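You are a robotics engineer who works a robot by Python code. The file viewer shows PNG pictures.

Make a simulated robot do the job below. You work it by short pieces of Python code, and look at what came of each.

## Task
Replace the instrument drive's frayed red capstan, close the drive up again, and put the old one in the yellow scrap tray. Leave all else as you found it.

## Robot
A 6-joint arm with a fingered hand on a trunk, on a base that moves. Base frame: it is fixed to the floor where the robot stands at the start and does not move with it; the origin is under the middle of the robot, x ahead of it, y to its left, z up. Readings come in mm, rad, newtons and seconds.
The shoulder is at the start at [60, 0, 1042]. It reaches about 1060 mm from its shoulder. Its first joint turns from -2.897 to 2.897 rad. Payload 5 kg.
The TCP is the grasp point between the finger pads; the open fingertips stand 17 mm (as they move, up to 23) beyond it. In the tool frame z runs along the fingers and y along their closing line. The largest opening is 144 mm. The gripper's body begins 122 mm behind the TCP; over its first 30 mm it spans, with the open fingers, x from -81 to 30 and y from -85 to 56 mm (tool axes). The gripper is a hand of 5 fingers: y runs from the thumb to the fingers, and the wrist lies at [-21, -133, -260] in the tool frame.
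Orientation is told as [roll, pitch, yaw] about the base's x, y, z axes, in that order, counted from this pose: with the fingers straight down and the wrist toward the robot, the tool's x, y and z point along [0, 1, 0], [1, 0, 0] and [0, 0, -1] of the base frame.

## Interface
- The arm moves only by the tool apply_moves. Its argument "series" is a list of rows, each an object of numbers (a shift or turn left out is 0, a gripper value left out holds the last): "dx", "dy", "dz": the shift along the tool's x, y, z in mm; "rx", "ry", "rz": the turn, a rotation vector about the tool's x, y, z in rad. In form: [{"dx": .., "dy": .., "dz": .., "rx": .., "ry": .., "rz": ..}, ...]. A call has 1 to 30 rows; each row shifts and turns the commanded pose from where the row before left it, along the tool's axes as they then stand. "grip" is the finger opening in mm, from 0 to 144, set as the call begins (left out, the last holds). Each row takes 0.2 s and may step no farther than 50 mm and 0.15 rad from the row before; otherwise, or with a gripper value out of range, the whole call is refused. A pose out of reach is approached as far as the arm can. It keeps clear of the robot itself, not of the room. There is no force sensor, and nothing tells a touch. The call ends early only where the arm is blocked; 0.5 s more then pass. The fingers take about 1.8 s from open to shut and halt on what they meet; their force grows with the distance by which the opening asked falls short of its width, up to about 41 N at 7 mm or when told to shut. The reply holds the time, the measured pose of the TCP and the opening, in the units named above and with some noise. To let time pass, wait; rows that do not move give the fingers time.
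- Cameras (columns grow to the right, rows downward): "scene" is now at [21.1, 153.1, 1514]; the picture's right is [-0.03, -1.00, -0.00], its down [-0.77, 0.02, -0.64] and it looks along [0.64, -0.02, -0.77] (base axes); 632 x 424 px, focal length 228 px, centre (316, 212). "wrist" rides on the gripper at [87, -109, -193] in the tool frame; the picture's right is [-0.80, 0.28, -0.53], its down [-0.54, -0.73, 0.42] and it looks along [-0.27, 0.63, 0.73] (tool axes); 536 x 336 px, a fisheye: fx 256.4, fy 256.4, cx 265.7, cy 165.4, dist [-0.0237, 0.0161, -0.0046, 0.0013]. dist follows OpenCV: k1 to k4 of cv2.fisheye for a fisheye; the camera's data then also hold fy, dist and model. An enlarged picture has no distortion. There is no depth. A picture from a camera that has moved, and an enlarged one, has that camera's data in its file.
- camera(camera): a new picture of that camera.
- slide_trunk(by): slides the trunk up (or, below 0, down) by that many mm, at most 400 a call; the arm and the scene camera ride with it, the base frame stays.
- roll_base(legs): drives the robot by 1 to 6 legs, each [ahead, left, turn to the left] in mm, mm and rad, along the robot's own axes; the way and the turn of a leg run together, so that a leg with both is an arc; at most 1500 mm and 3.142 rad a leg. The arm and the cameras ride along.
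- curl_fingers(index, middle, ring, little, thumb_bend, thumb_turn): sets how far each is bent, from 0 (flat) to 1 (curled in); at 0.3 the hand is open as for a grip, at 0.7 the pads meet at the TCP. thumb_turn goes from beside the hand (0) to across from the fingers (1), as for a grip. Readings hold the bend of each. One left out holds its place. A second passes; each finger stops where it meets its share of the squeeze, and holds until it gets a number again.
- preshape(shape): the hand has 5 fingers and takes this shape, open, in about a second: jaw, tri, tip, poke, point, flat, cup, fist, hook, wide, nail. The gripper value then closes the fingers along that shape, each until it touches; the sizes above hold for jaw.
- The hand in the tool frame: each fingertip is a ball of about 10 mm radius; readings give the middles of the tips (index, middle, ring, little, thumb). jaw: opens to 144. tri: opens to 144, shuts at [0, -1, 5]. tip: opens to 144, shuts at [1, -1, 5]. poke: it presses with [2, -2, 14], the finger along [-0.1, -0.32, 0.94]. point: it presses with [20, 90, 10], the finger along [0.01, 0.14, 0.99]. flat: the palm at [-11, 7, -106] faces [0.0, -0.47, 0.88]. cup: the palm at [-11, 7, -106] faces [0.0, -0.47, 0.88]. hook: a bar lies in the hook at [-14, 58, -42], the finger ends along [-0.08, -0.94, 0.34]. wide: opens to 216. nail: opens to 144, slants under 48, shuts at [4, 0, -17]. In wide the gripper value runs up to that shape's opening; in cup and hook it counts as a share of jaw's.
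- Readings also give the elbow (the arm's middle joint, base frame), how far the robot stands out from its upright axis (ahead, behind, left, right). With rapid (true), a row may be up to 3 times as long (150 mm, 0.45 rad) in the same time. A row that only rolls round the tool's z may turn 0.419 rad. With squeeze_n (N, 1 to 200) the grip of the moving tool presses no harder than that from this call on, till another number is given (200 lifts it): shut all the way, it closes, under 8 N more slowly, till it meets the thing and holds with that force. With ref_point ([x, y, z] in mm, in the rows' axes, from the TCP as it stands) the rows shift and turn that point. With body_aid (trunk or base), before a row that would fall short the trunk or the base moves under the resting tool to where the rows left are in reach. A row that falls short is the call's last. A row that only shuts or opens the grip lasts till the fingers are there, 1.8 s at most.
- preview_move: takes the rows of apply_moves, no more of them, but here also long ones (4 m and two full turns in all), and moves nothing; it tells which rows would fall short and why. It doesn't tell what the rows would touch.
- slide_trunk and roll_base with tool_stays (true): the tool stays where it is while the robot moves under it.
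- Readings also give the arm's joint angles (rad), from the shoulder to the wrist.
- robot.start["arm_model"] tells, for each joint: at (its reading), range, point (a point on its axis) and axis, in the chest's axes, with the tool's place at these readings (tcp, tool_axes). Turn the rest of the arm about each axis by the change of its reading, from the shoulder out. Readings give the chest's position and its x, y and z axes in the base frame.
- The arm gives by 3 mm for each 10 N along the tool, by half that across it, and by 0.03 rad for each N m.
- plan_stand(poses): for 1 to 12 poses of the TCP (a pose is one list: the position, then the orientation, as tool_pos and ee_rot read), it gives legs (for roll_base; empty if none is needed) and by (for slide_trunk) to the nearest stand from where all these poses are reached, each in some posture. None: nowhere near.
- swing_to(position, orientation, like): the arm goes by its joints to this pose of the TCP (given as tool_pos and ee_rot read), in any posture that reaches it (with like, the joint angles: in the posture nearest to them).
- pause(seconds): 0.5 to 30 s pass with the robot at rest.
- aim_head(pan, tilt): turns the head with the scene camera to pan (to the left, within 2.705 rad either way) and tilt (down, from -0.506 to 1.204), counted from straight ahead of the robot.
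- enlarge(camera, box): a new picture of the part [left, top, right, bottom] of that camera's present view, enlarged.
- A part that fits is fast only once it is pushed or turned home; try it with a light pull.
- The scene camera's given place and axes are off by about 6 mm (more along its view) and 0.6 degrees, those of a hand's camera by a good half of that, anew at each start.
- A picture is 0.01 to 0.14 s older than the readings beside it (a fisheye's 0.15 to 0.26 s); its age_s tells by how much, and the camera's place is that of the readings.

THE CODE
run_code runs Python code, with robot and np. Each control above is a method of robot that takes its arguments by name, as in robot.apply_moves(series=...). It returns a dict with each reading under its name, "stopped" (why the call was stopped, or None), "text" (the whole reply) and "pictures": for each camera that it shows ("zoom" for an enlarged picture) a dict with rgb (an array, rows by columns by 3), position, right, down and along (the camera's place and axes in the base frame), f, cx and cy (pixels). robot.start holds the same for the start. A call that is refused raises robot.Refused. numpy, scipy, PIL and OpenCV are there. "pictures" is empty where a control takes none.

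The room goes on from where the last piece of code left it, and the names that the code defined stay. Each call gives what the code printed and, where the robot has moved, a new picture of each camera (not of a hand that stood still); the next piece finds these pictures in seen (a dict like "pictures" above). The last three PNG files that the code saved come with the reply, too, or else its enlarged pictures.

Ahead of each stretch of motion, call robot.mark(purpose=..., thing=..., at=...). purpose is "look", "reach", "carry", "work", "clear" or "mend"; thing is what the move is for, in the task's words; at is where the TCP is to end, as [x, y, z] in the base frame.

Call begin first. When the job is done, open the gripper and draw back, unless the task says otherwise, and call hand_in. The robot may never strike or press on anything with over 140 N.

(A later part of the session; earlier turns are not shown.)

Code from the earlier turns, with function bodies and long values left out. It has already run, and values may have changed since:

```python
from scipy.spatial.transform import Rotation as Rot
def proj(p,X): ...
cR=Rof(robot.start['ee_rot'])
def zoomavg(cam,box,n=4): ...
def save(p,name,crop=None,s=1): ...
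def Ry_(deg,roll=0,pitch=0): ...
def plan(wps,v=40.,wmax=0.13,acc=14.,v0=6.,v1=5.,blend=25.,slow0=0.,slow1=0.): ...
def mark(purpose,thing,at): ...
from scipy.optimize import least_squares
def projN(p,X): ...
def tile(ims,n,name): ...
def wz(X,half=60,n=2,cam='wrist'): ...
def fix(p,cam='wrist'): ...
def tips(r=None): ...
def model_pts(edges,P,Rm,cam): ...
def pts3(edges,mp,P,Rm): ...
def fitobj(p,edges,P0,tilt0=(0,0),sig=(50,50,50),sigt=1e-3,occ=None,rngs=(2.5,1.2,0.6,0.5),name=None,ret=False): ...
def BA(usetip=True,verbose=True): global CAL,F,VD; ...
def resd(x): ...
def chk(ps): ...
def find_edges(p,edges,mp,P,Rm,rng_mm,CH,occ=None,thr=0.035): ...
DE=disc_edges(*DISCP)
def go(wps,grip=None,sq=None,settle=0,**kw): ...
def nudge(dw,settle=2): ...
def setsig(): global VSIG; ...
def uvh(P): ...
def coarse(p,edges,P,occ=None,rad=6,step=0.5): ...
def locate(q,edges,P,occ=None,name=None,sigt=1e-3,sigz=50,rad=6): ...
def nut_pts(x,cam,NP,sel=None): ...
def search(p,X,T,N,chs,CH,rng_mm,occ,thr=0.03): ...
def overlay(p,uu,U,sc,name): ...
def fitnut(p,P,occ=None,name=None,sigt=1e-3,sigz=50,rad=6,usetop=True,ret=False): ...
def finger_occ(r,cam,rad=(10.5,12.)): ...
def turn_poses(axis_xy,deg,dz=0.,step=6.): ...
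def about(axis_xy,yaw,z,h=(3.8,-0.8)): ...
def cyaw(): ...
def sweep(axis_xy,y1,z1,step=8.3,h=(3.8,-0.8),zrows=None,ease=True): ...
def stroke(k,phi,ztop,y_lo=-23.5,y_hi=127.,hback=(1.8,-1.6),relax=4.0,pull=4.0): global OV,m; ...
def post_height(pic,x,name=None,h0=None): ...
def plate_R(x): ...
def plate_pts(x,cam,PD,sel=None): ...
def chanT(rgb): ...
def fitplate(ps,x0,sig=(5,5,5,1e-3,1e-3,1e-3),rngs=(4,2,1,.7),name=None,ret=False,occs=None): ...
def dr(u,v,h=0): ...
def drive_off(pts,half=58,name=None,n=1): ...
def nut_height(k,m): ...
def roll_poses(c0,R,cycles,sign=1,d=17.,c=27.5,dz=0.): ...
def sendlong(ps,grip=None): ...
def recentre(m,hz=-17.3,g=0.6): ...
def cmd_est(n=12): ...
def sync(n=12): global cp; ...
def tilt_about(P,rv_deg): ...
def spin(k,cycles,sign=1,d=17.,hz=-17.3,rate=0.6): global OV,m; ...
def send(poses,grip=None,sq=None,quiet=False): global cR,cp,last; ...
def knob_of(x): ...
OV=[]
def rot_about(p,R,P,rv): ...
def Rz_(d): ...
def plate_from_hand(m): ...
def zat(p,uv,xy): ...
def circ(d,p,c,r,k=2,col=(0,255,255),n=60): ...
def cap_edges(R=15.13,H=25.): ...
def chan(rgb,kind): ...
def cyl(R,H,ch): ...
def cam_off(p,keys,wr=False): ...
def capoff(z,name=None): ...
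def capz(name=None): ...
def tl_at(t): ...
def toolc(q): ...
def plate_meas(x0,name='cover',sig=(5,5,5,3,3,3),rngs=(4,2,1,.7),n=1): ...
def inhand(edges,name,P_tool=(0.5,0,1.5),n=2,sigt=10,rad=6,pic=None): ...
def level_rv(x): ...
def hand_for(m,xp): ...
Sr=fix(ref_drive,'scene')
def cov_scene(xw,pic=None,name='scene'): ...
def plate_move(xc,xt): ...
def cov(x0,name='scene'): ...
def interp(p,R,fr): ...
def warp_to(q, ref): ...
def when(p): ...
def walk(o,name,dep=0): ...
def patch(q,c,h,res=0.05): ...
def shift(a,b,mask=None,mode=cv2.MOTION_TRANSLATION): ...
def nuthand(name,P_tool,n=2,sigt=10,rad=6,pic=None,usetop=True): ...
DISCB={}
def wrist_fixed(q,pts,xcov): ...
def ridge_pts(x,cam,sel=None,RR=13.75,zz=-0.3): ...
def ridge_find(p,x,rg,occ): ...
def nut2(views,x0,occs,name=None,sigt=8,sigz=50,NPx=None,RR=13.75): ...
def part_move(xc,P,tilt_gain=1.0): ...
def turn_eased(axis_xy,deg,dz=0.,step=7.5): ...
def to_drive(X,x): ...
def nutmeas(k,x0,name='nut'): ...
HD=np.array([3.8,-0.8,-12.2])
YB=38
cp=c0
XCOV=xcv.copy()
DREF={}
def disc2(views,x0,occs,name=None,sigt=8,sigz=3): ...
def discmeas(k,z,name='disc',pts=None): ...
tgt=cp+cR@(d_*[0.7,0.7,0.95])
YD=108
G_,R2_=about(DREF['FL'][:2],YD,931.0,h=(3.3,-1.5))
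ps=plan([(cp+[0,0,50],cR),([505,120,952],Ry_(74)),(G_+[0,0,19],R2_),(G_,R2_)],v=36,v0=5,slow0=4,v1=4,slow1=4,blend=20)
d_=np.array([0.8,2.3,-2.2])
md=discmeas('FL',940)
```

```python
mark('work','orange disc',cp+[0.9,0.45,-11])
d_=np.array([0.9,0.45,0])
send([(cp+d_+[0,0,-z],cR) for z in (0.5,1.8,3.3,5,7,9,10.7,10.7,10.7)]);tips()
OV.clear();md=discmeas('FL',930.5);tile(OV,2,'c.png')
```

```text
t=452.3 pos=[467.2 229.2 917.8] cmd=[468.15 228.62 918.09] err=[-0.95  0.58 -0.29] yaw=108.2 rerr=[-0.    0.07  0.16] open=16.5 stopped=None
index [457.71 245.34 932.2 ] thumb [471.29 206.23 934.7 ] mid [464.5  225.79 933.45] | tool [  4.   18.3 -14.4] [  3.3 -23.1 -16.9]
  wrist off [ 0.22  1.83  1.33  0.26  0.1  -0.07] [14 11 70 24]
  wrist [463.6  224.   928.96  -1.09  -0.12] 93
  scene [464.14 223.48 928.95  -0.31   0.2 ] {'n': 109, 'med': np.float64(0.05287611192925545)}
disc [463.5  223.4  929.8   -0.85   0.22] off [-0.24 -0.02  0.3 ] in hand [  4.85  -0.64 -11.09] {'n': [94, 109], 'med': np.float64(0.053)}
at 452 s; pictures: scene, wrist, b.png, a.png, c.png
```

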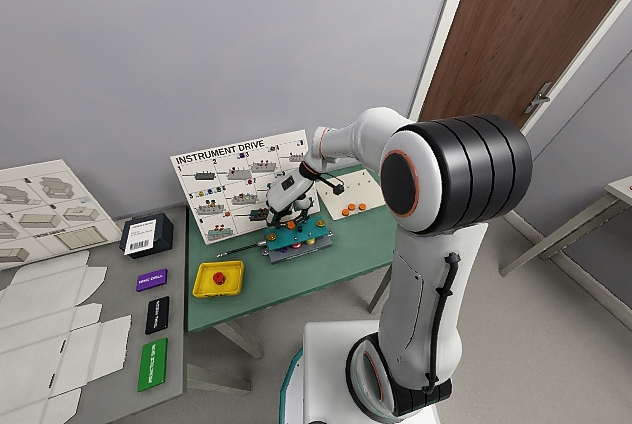

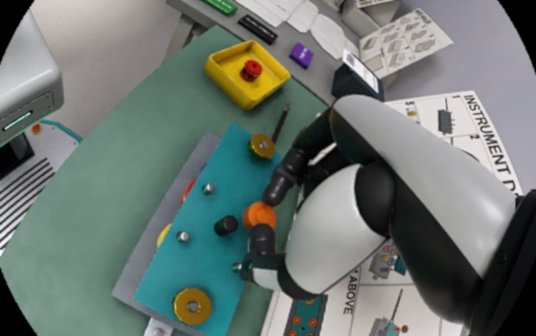

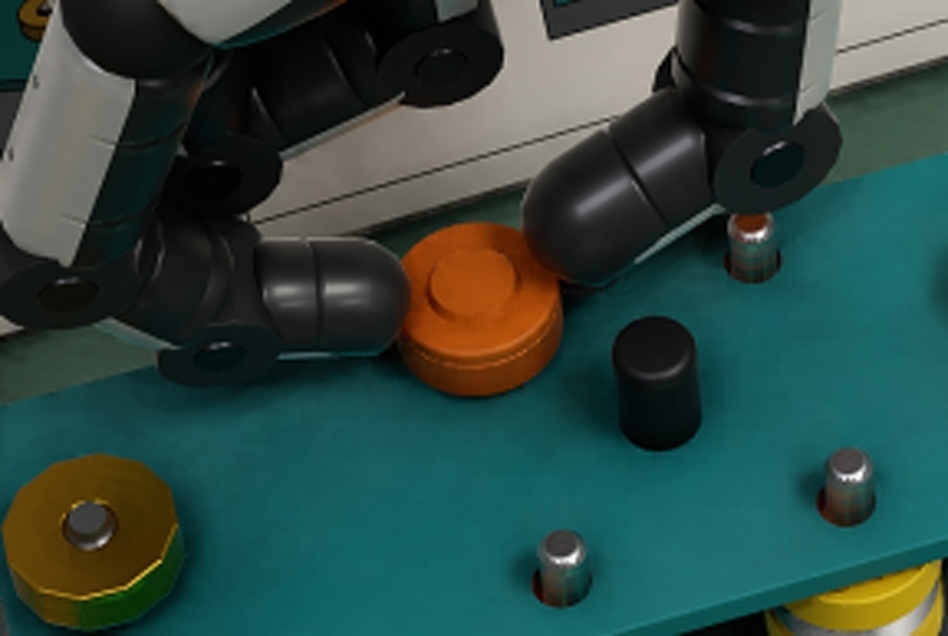

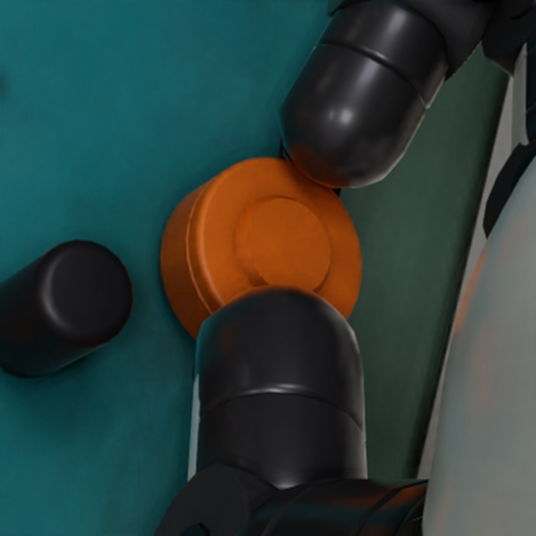

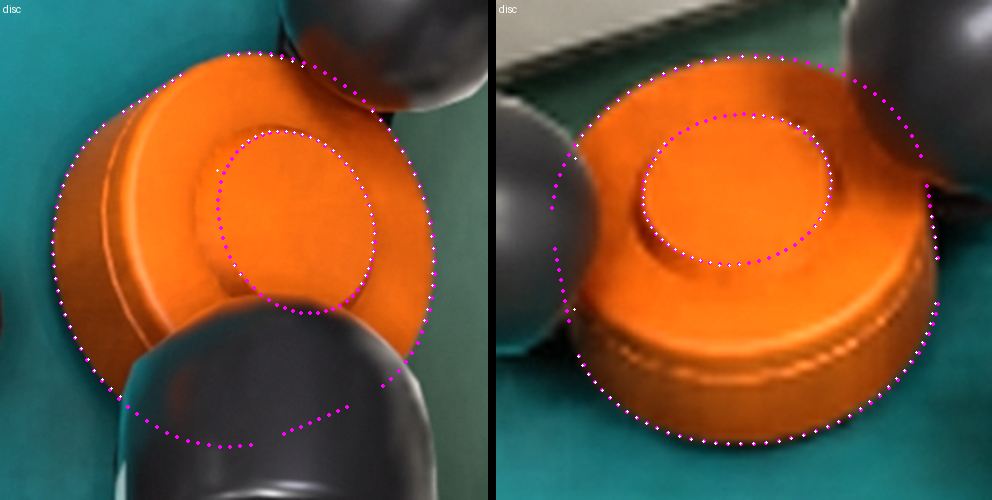

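```python
def scene_z(k,S_=None):
    u,v=proj(fix(robot.camera(camera='scene')['pictures']['scene'],'scene'),DREF[k]);u,v=int(round(u)),int(round(v))
    Sx=S_ or fix(zoomavg('scene',[u-24,v-14,u+24,v+18],4),'scene')
    x,i_=fitobj(Sx,DE,DREF[k]+[0,0,0.3],sig=(.02,5,50),occ=finger_occ(last,Sx['position']),rngs=(2,1.2,.8,.6))
    print('   scene: dz %.2f dy %.2f'%(x[2]-929.5,x[1]-DREF[k][1]),i_);return x[2]-929.5
ZN=cp[2]
scene_z('FL')
send([(np.array([cp[0],cp[1],ZN-z]),cR) for z in (1.5,3.5,5.5,7,7,7)]);tips()
OV.clear();mdp=discmeas('FL',929.5);scene_z('FL');tile(OV,2,'c.png')
```

```text
scene: dz -0.03 dy -0.03 {'n': 109, 'med': np.float64(0.06013430714955799)}
t=453.6 pos=[467.  229.2 917.6] cmd=[468.15 228.62 911.09] err=[-1.15  0.58  6.51] yaw=108.2 rerr=[0.1  0.1  0.16] open=18.2 stopped=None
index [457.55 245.22 934.24] thumb [471.38 205.97 935.36] mid [464.47 225.6  934.8 ] | tool [  4.   18.2 -16.6] [  3.1 -23.4 -17.8]
  wrist off [-0.58 -0.42 -0.02  0.12 -0.03 -0.13] [14 12 68 24]
  wrist [463.6  224.04 928.91  -1.38  -0.17] 101
  scene [464.2  223.47 928.92  -0.15   0.13] {'n': 107, 'med': np.float64(0.05117616627861796)}
disc [463.52 223.4  929.81  -0.88   0.23] off [-0.22 -0.02  0.31] in hand [  4.68  -1.68 -11.55] {'n': [99, 107], 'med': np.float64(0.058)}
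   scene: dz 0.02 dy -0.03 {'n': 108, 'med': np.float64(0.05270700211974322)}
at 454 s; pictures: scene, wrist, b.png, a.png, c.png
```

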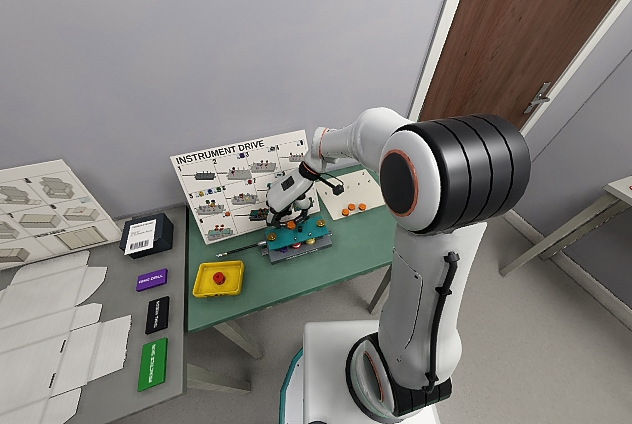

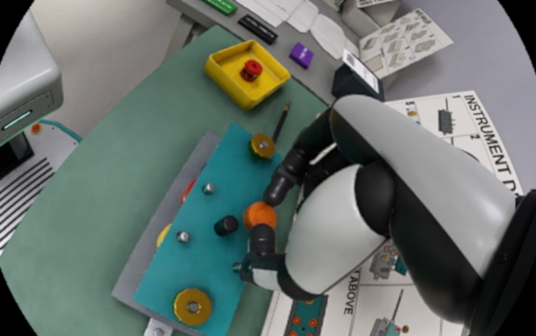

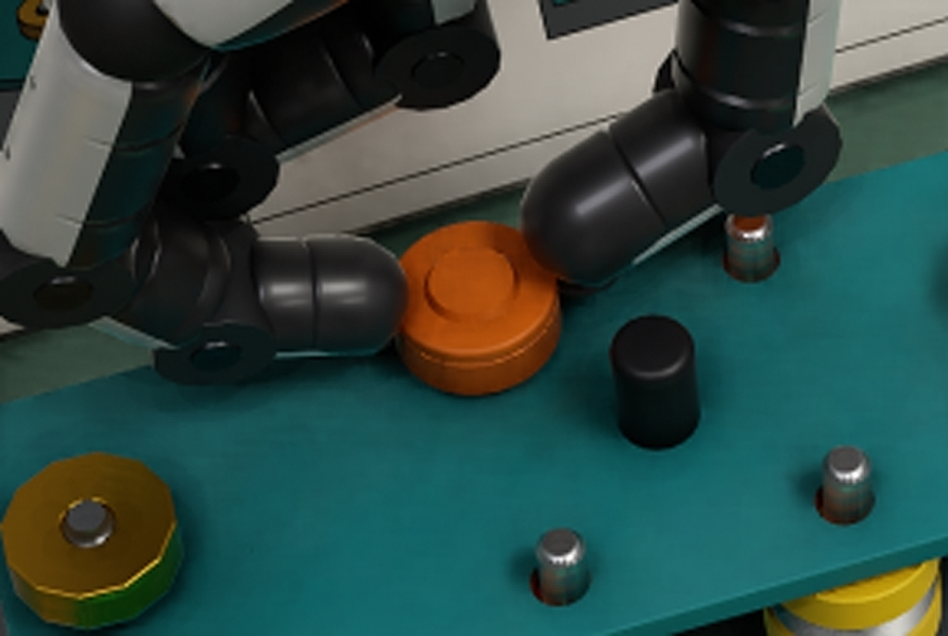

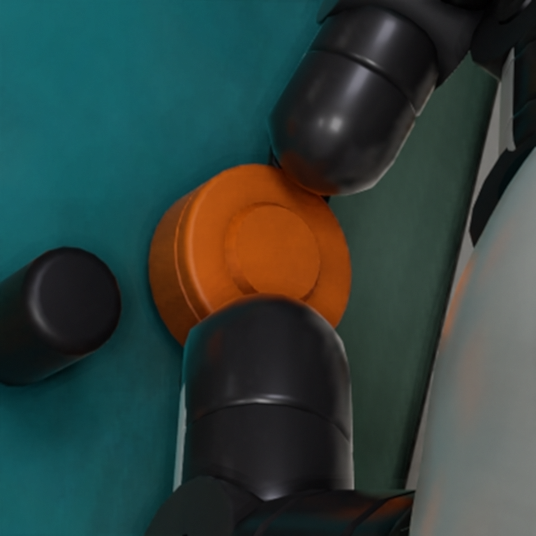

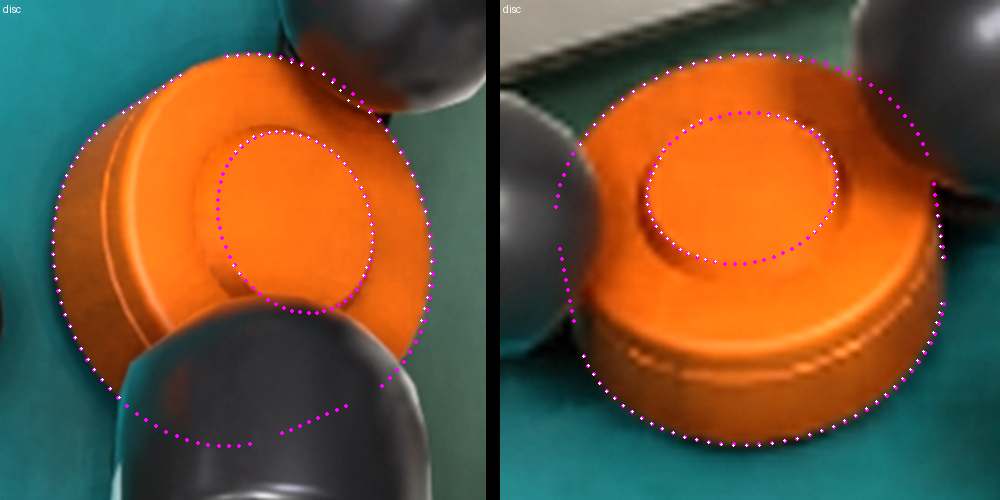

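```python
send([(np.array([cp[0],cp[1],ZN+z]),cR) for z in (-3.5,0,1.5,2.2,2.2,2.2)]);tips()
dz_=scene_z('FL')
```

```text
t=454.9 pos=[467.1 227.9 917.8] cmd=[468.15 228.62 920.29] err=[-1.05 -0.72 -2.49] yaw=108.3 rerr=[-0.    0.07  0.28] open=16.2 stopped=None
index [457.6  242.67 932.7 ] thumb [472.47 205.34 934.7 ] mid [465.03 224.   933.7 ] | tool [  4.4  17.  -14.9] [  2.  -23.1 -16.9]
   scene: dz -0.06 dy -0.08 {'n': 111, 'med': np.float64(0.053830789528273144)}
at 455 s; pictures: scene, wrist, 1737_zoom.png, 1738_zoom.png, 1739_zoom.png
```

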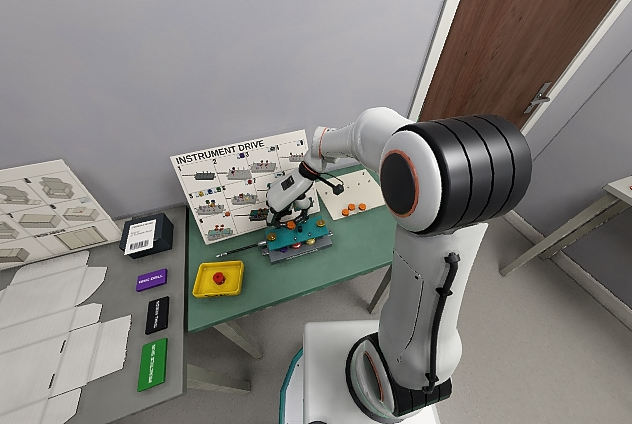

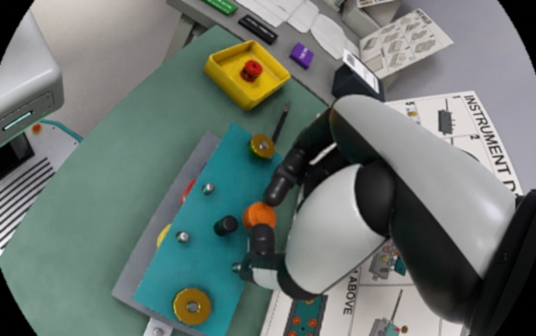

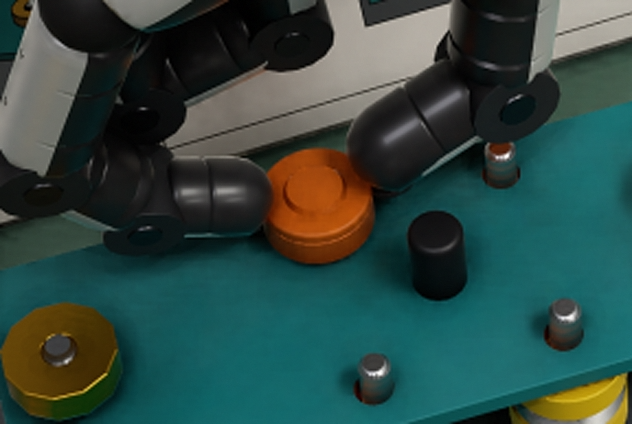

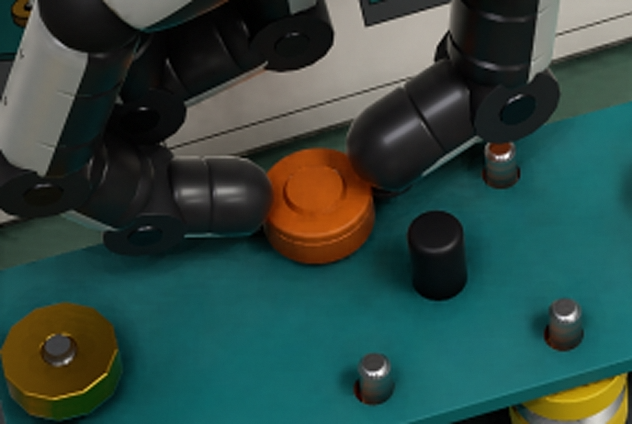

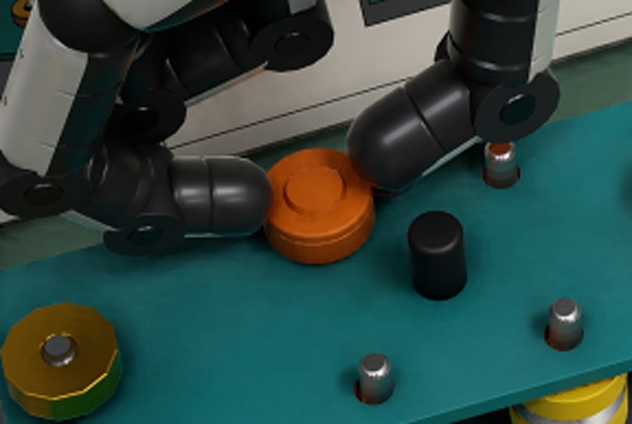

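```python
def fetch(k,via):
    global cp,md
    G_=DISCB[k]-Ry_(YB)@HD+[0.2,1.0,0]
    send([(np.array([cp[0],cp[1],ZN+0.3]),cR)],quiet=True)
    mark('clear','orange disc',cp+[0,0,35])
    c0=cp.copy();pre=[(c0,cR),(c0+[0,0,0.8],cR)];cp=c0+[0,0,0.8]
    ps=plan([(c0+[0,0,36],cR),via,([G_[0],G_[1],908],Ry_(YB)),(G_+[0,0,1.5],Ry_(YB))],v=38,wmax=0.12,v0=6,slow0=6,v1=4,slow1=8,blend=20);cp=c0
    chk(pre+ps)
    j=next(i for i,(p,R) in enumerate(ps) if p[2]>935)+1
    send(pre+ps[:j],grip=38,quiet=True)
    mark('reach','orange disc',G_)
    send(ps[j:]+[ps[-1]]*2);sync()
    OV.clear();md=inhand(DE,k,HD+[0,0,1.5],sigt=1e-3);save(md['pic'],'a.png')
fetch('FR',([535,65,952],Ry_(62)))
scene_z('FL')
```

```text
rows 20 q4max 2.05 q6min 0.76 maxstep [0.06 0.04 0.   0.03 0.05 0.07 0.06] end [ 0.31  0.28  0.    2.05  0.76  0.76 -1.91]
t=460.9 pos=[589.9 -42.4 859.7] cmd=[590.2  -41.65 860.48] err=[-0.3  -0.75 -0.78] yaw=38.0 rerr=[0.04 0.25 0.05] open=38.1 stopped=None
  sync [ 0.3  -0.03  0.2 ]
FR world [585.54 -40.5  872.89  -0.     0.  ] tool [  4.04  -0.24 -12.87] tcp by cam [588.16 -43.53 860.  ] n 131 med 0.065
   scene: dz -0.16 dy 0.01 {'n': 142, 'med': np.float64(0.05185261116109018)}
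at 461 s; pictures: scene, wrist, a.png
```

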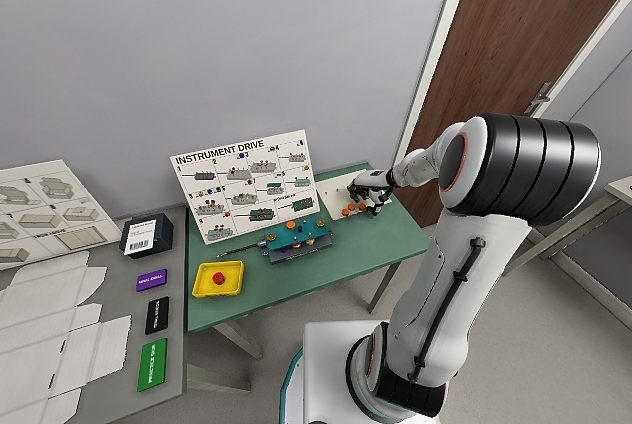

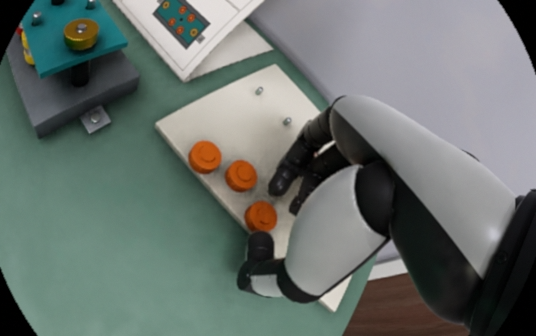

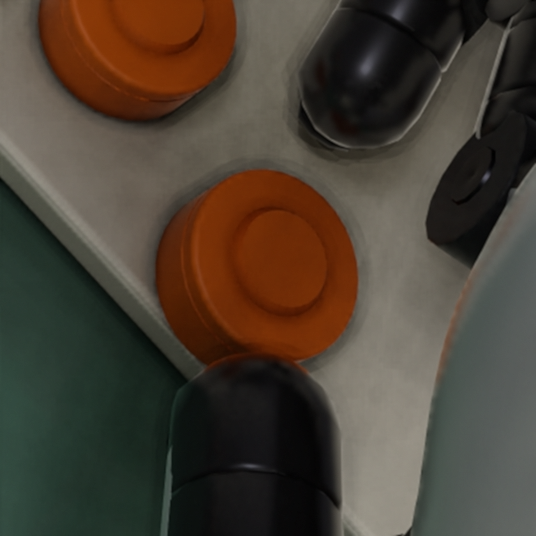

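```python
def bring(k,yaw,via,dz=0.8,off=(0.6,1.2)):
    global md
    d_=md['h']-HD
    tgt=cp+cR@np.array([0.6*d_[0],0.6*d_[1],dz])
    send([(tgt,cR)],quiet=True)
    send([(tgt,cR)],grip=0,sq=14);tips()
    G_,R2_=about(DREF[k][:2]+np.array(off),yaw,930.2,h=(4.4,-1.0))
    mark('carry','orange disc',G_-[0,0,12])
    ps=plan([(cp+[0,0,50],cR),via,(G_+[0,0,20],R2_),(G_,R2_)],v=36,v0=5,slow0=4,v1=4,slow1=4,blend=20);chk(ps)
    send(ps+[ps[-1]]*2);tips()
    OV.clear();md=discmeas(k,941);tile(OV,2,'c.png')
bring('FR',50,([520,95,953],Ry_(46)))
```

```text
t=463.5 pos=[591.1 -42.8 860.3] cmd=[590.67 -41.41 859.88] err=[ 0.43 -1.39  0.42] yaw=38.0 rerr=[0.08 0.21 0.05] open=17.7 stopped=None
index [603.07 -28.03 875.78] thumb [571.03 -55.39 877.65] mid [587.05 -41.71 876.72] | tool [  4.3  18.5 -15.5] [  2.5 -23.6 -17.3]
rows 13 q4max 2.30 q6min 0.67 maxstep [0.08 0.06 0.   0.05 0.06 0.04 0.06] end [-0.17 -0.1   0.    2.3   0.63  0.67 -1.48]
t=466.8 pos=[481.8 177.1 930.1] cmd=[482.84 176.9  930.2 ] err=[-1.04  0.2  -0.1 ] yaw=50.1 rerr=[-0.27  0.03  0.11] open=15.8 stopped=None
index [489.65 193.56 945.12] thumb [463.59 162.44 947.38] mid [476.62 178.   946.25] | tool [  4.5  17.6 -15.1] [  4.5 -23.  -17.2]
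  wrist off [-0.28  1.16  0.92 -0.05 -0.01 -0.07] [30 15 74 11]
  wrist [477.49 177.44 941.41  -1.09   1.34] 96
  scene [477.52 177.04 941.4   -1.28   2.11] {'n': 80, 'med': np.float64(0.055623782642495616)}
disc [476.79 177.09 942.49  -1.03   2.27] off [-1.43 -0.7  12.99] in hand [  4.59  -1.15 -10.98] {'n': [91, 81], 'med': np.float64(0.09)}
at 467 s; pictures: scene, wrist, b.png, a.png, c.png
```

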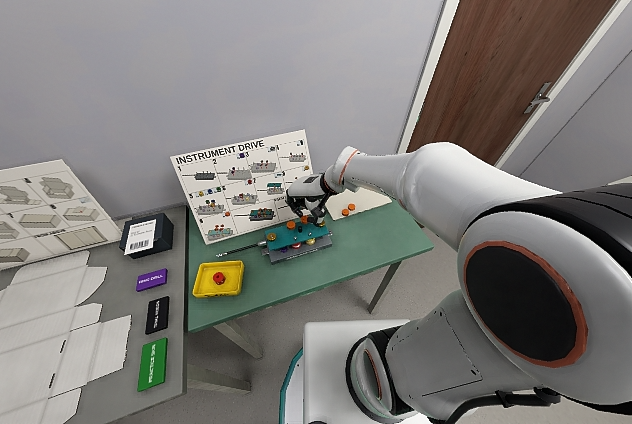

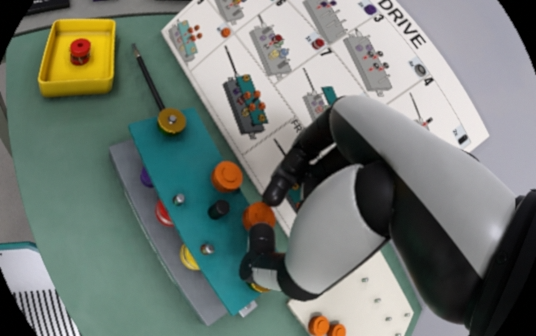

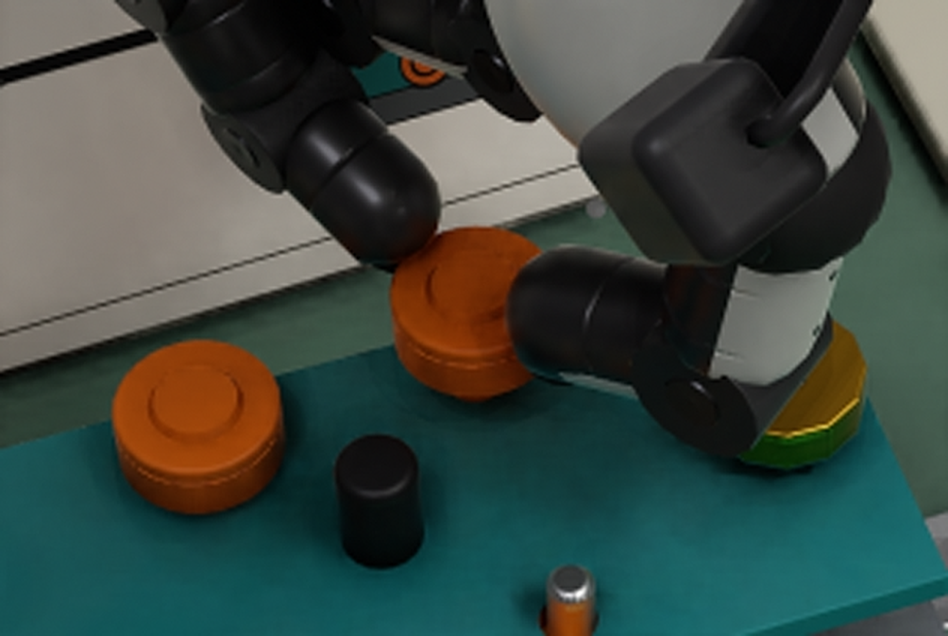

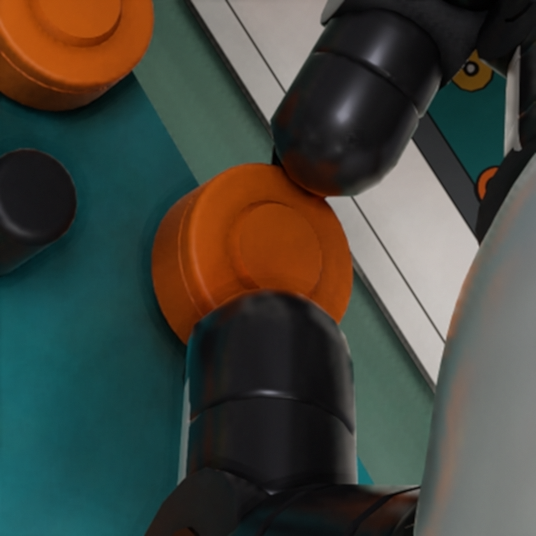

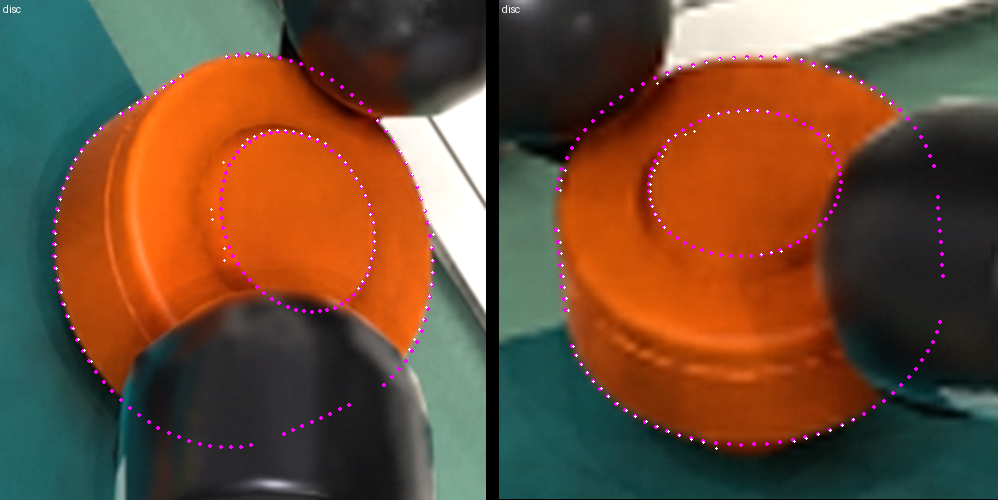

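```python
xn_=np.array([477.1,177.1,942.0,-1.0,1.6])
p_,R_=part_move(xn_,[DREF['FR'][0]+0.1,DREF['FR'][1],940.0],0.8)
mark('work','orange disc',p_+[0,0,-10.5])
send(interp(p_,R_,(.6,1))+[(p_+[0,0,-z],R_) for z in (1,2.3,3.8,5.5,7.5,9.3,10.7,10.7,10.7)]);tips()
OV.clear();md=discmeas('FR',930);tile(OV,2,'c.png');scene_z('FR')
```

```text
t=469.1 pos=[483.1 176.6 918.2] cmd=[484.31 177.73 917.61] err=[-1.21 -1.13  0.59] yaw=50.1 rerr=[0.04 0.14 0.16] open=15.0 stopped=None
index [490.62 192.77 933.69] thumb [465.84 160.92 934.53] mid [478.23 176.85 934.11] | tool [  4.5  17.6 -15.1] [  3.1 -22.7 -16.9]
  wrist off [-0.64  1.43 -0.2  -0.09  0.04  0.07] [30 15 67 11]
  wrist [478.35 177.85 929.46  -0.08   0.01] 101
  scene [478.34 177.69 929.45   0.13   0.68] {'n': 95, 'med': np.float64(0.05285350127838039)}
disc [478.18 177.73 929.7    0.04   0.39] off [-0.04 -0.06  0.2 ] in hand [  4.21  -1.58 -10.51] {'n': [99, 95], 'med': np.float64(0.059)}
   scene: dz 0.04 dy -0.10 {'n': 94, 'med': np.float64(0.0647483541967644)}
at 469 s; pictures: scene, wrist, b.png, a.png, c.png
```

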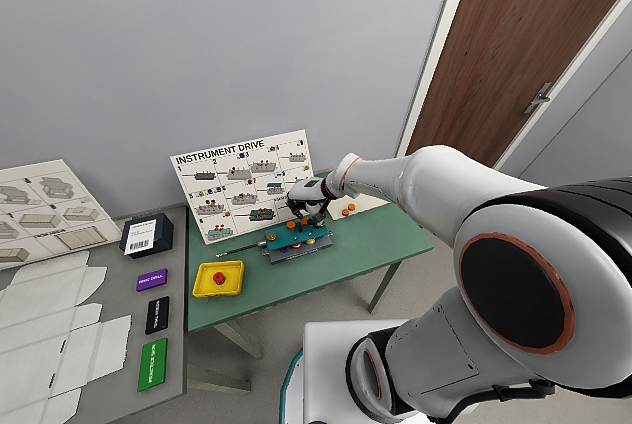

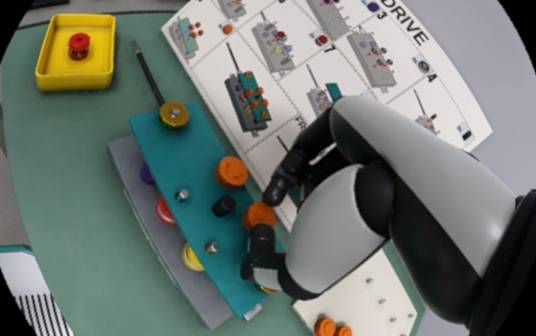

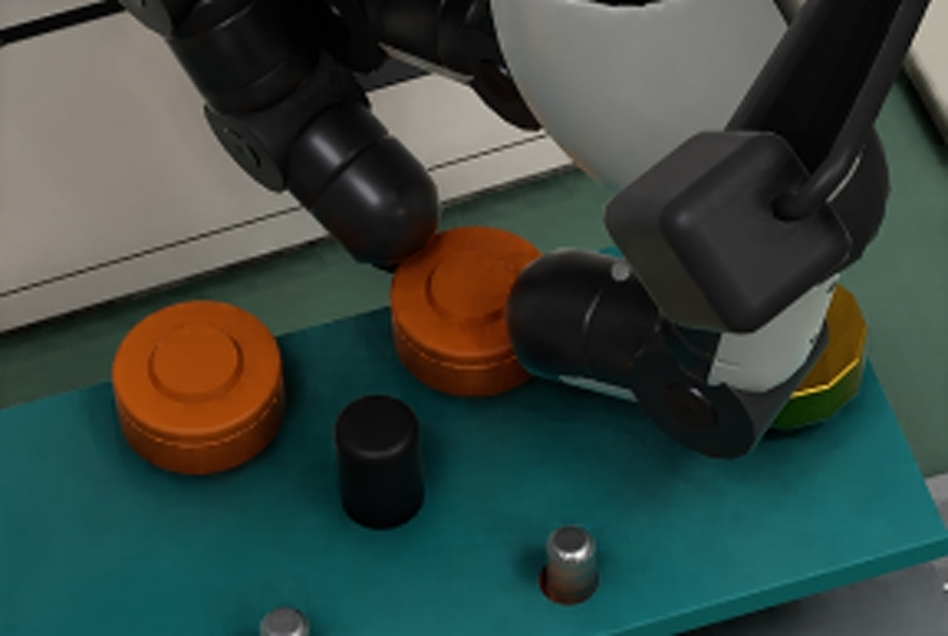

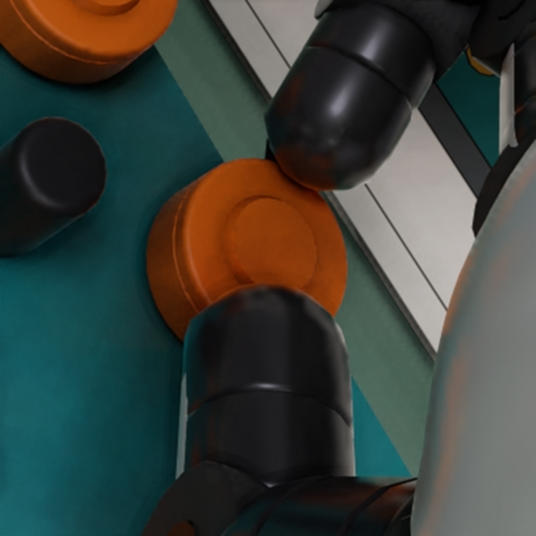

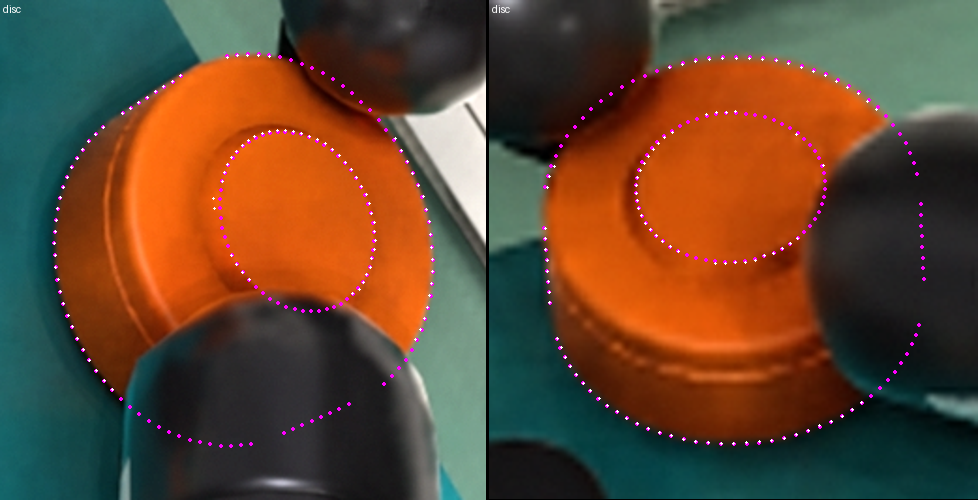

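```python
def press_pull(k,zn):
    global ZN
    ZN=zn
    send([(np.array([cp[0],cp[1],ZN-z]),cR) for z in (2,4.5,6.5,6.5,6.5)]);a=scene_z(k)
    send([(np.array([cp[0],cp[1],ZN+z]),cR) for z in (-3,0.3,1.6,2.2,2.2,2.2)]);b=scene_z(k)
    OV.clear();mm_=discmeas(k,929.5);tile(OV,2,'c.png');return a,b
press_pull('FR',cp[2]+0.5)
```

```text
t=470.2 pos=[483.6 177.8 918.6] cmd=[484.38 177.73 911.61] err=[-0.78  0.07  6.99] yaw=50.0 rerr=[ 0.01  0.01 -0.01] open=16.6 stopped=None
   scene: dz -0.12 dy -0.05 {'n': 92, 'med': np.float64(0.08362849058429224)}
t=471.5 pos=[482.4 177.7 918.5] cmd=[484.39 177.7  920.31] err=[-1.99 -0.   -1.81] yaw=50.0 rerr=[-0.12  0.12  0.04] open=14.1 stopped=None
   scene: dz -0.00 dy -0.03 {'n': 89, 'med': np.float64(0.061910914684749)}
  wrist off [-0.58  1.39 -0.09 -0.05 -0.01  0.04] [32 15 67 11]
  wrist [478.37 177.89 929.25  -0.45   0.35] 97
  scene [478.47 177.77 929.23  -0.08   0.75] {'n': 89, 'med': np.float64(0.0504726944335845)}
disc [478.14 177.78 929.63  -0.36   0.74] off [-0.08 -0.01  0.14] in hand [  4.74  -0.68 -10.24] {'n': [97, 89], 'med': np.float64(0.047)}
at 472 s; pictures: scene, wrist, b.png, a.png, c.png
```

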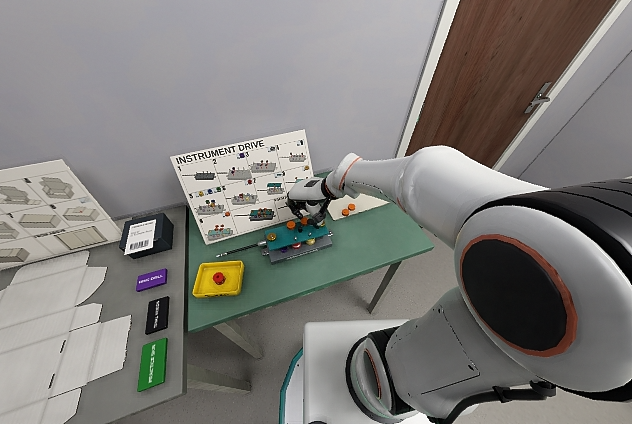

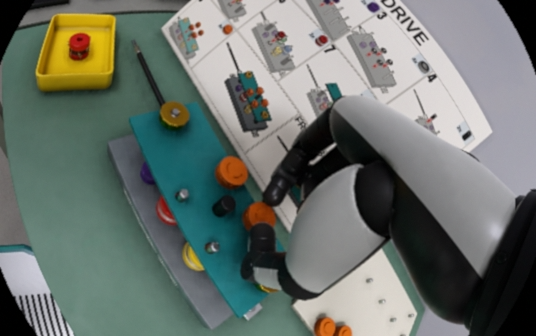

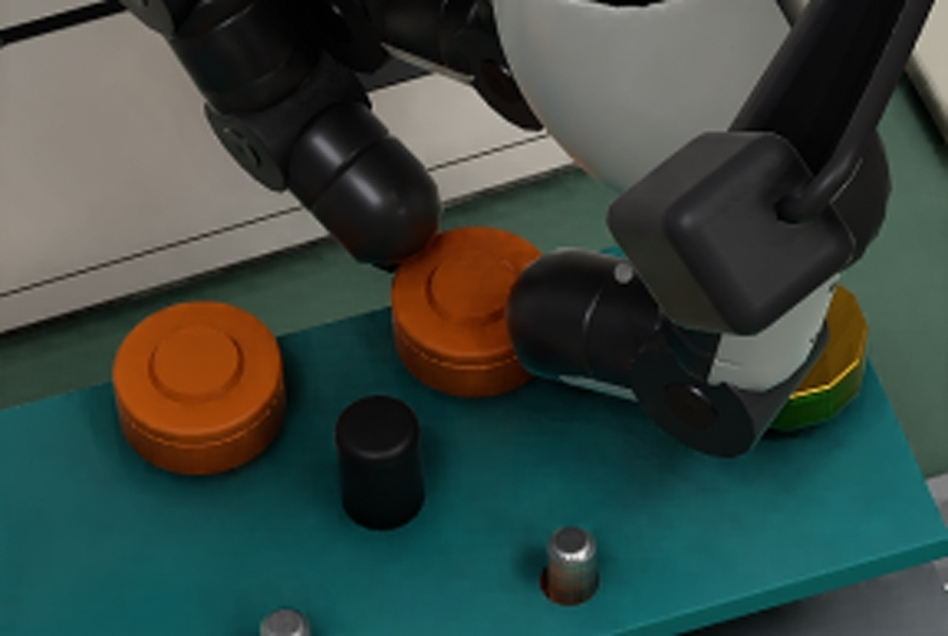

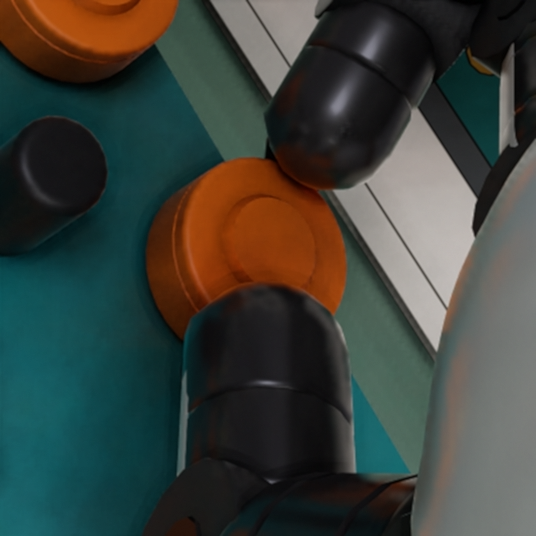

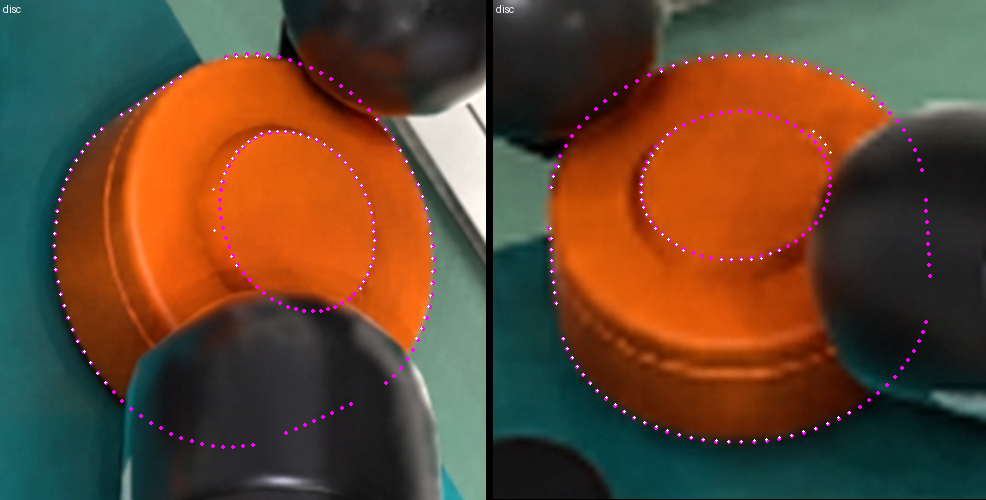

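```python
fetch('NR',([530,100,953],Ry_(45)))
scene_z('FR');scene_z('FL')
d_=md['h']-HD
assert np.abs(d_[:2]).max()<2.5 and -1.8<d_[2]<2.8,d_
bring('NR',108,([505,85,953],Ry_(74)),dz=float(np.clip(0.9+0.4*d_[2],0.5,1.8)),off=(1.0,1.6))
```

```text
rows 15 q4max 2.33 q6min 0.62 maxstep [0.08 0.07 0.   0.05 0.06 0.05 0.06] end [ 0.22  0.25  0.    2.08  0.8   0.69 -1.84]
t=477.1 pos=[590.6  -0.4 860.2] cmd=[591.02  -0.5  860.52] err=[-0.42  0.1  -0.32] yaw=38.3 rerr=[-0.18  0.25  0.34] open=38.5 stopped=None
  sync [-0.27  0.17 -0.27]
NR world [586.91   3.03 873.    -0.     0.  ] tool [  4.53  -0.2  -12.54] tcp by cam [589.83  -0.44 860.45] n 133 med 0.057
   scene: dz -0.14 dy -0.06 {'n': 140, 'med': np.float64(0.05573474202953601)}
   scene: dz -0.14 dy -0.01 {'n': 141, 'med': np.float64(0.06109369101041075)}
t=479.0 pos=[590.2  -0.5 859.5] cmd=[590.82   0.23 859.46] err=[-0.62 -0.73  0.04] yaw=38.3 rerr=[-0.18  0.25  0.34] open=18.9 stopped=None
index [601.66  13.66 875.01] thumb [569.85 -13.15 877.52] mid [585.76   0.26 876.27] | tool [  4.   17.7 -15.6] [  2.7 -23.9 -17.9]
rows 15 q4max 2.08 q6min 0.70 maxstep [0.05 0.04 0.   0.02 0.08 0.1  0.1 ] end [-0.1   0.11  0.    2.06  0.27  1.44 -2.52]
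t=482.6 pos=[433.3 166.8 930.5] cmd=[433.73 165.99 930.22] err=[-0.43  0.81  0.28] yaw=108.2 rerr=[0.01 0.15 0.22] open=17.6 stopped=None
index [423.16 181.45 946.23] thumb [438.23 143.24 948.38] mid [430.69 162.35 947.3 ] | tool [  5.1  17.1 -15.7] [  2.7 -23.9 -17.9]
  wrist off [ 0.17  1.26  0.21  0.16 -0.01 -0.19] [ 3 11 86 22]
  wrist [429.77 162.11 942.26  -1.31   0.21] 97
  scene [430.42 161.7  942.25  -1.28   0.39] {'n': 105, 'med': np.float64(0.04187883636971622)}
disc [429.75 161.66 943.06  -1.69   0.62] off [ 0.91 -0.39 13.56] in hand [  3.97  -1.89 -11.81] {'n': [96, 106], 'med': np.float64(0.074)}
at 483 s; pictures: scene, wrist, b.png, a.png, c.png
```

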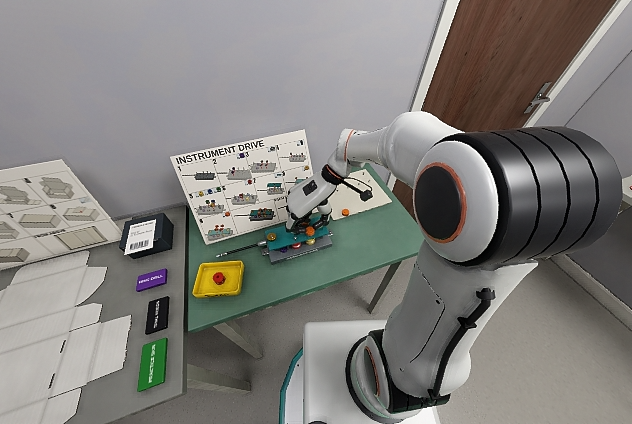

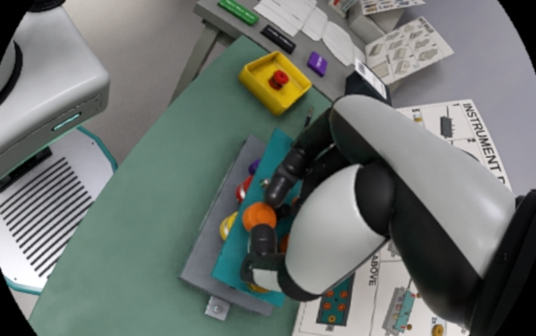

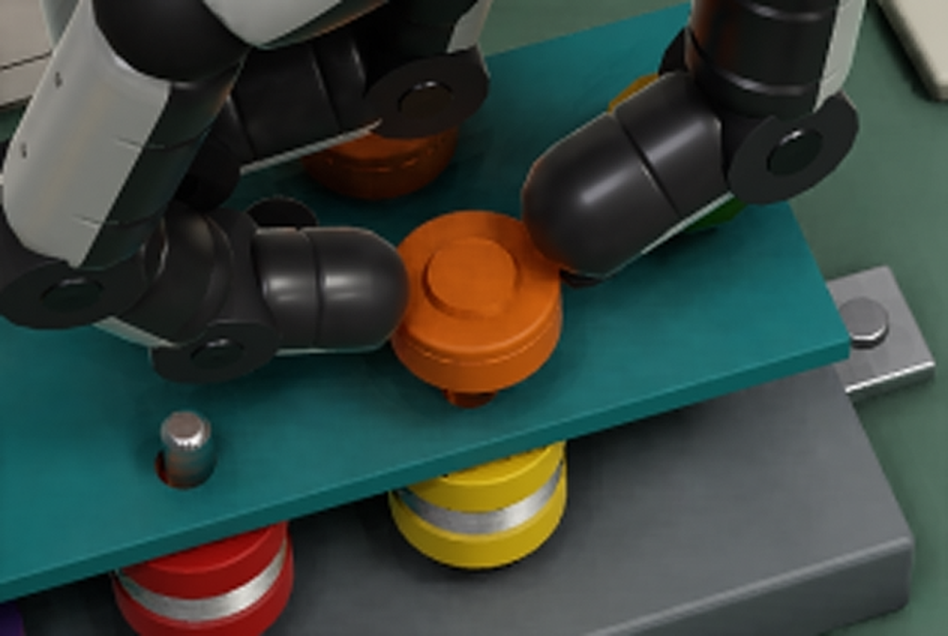

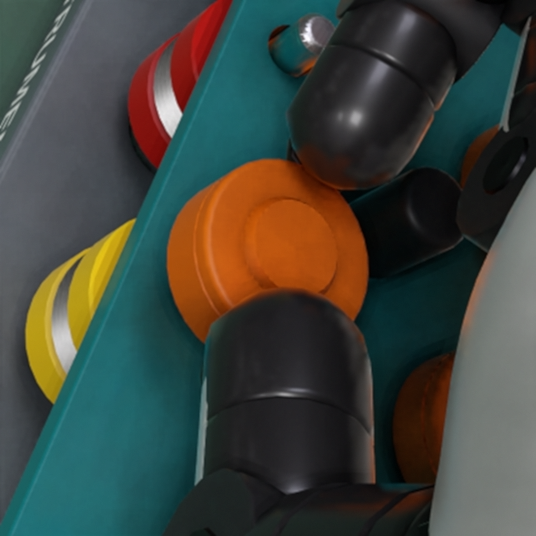

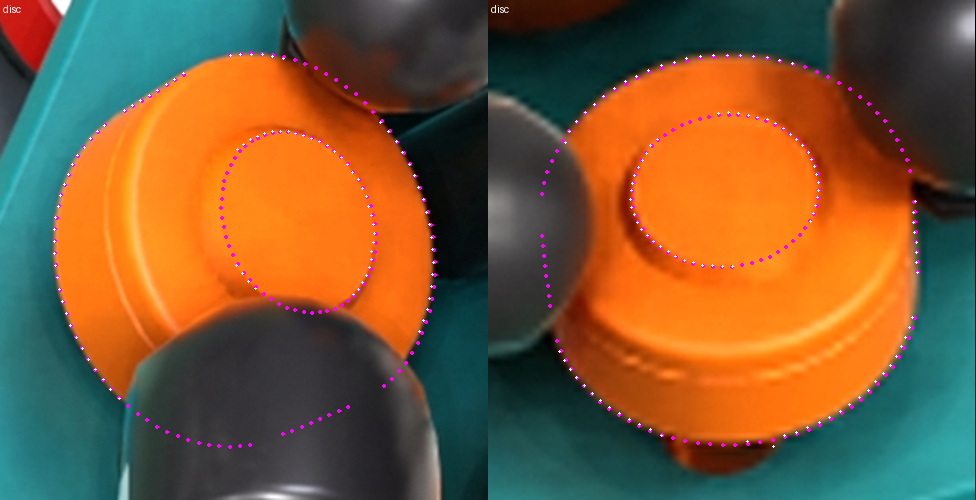

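```python
xn_=np.array([429.95,161.66,942.75,-0.9,0.3])
p_,R_=part_move(xn_,[DREF['NR'][0],DREF['NR'][1],940.0],0.8)
mark('work','orange disc',p_+[0,0,-10.5])
send(interp(p_,R_,(.6,1))+[(p_+[0,0,-z],R_) for z in (1,2.3,3.8,5.5,7.5,9.3,10.7,10.7,10.7)]);tips()
OV.clear();md=discmeas('NR',930);tile(OV,2,'c.png');dz_=scene_z('NR')
if abs(dz_)<1.0 and np.linalg.norm(md['x'][:2]-DREF['NR'][:2])<0.7: print(press_pull('NR',cp[2]+0.4-dz_))
```

```text
t=484.9 pos=[433.5 167.4 917.2] cmd=[432.71 166.53 916.82] err=[0.79 0.87 0.38] yaw=108.1 rerr=[-0.17  0.33  0.11] open=15.8 stopped=None
index [423.6  183.15 932.57] thumb [437.39 144.72 933.87] mid [430.49 163.94 933.22] | tool [  4.5  18.2 -15.2] [  3.3 -22.6 -16.9]
  wrist off [ 0.7   0.91  0.41  0.07 -0.03 -0.12] [ 2 12 80 15]
  wrist [428.55 162.82 928.98  -1.71  -0.84] 98
  scene [429.18 162.28 928.97  -1.33  -0.37] {'n': 115, 'med': np.float64(0.0448519029924919)}
disc [428.51 162.26 929.87  -1.78  -0.31] off [-0.33  0.21  0.37] in hand [  4.37  -1.31 -10.79] {'n': [97, 114], 'med': np.float64(0.057)}
   scene: dz 0.02 dy 0.13 {'n': 110, 'med': np.float64(0.07963039384935991)}
t=486.0 pos=[432.  166.9 915.6] cmd=[432.67 166.48 910.72] err=[-0.67  0.42  4.88] yaw=107.9 rerr=[-0.15  0.28 -0.01] open=17.6 stopped=None
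   scene: dz 0.00 dy -0.07 {'n': 113, 'med': np.float64(0.05337471101246676)}
t=487.3 pos=[432.5 167.3 918.4] cmd=[432.7  166.49 919.42] err=[-0.2   0.81 -1.02] yaw=108.0 rerr=[-0.29  0.35  0.05] open=15.7 stopped=None
   scene: dz 0.03 dy -0.04 {'n': 112, 'med': np.float64(0.05182271066441873)}
  wrist off [ 0.65  0.72  0.67  0.06 -0.07 -0.11] [ 2 11 78 15]
  wrist [428.82 162.72 928.6   -0.35  -0.31] 94
  scene [429.5  162.04 928.59  -0.28   0.06] {'n': 112, 'med': np.float64(0.03652436328794718)}
disc [428.72 162.03 929.68  -0.71   0.14] off [-0.13 -0.02  0.18] in hand [  4.09  -1.18 -11.01] {'n': [95, 112], 'med': np.float64(0.056)}
(np.float64(0.00032871793371214153), np.float64(0.03061579628626987))
at 487 s; pictures: scene, wrist, b.png, a.png, c.png
```

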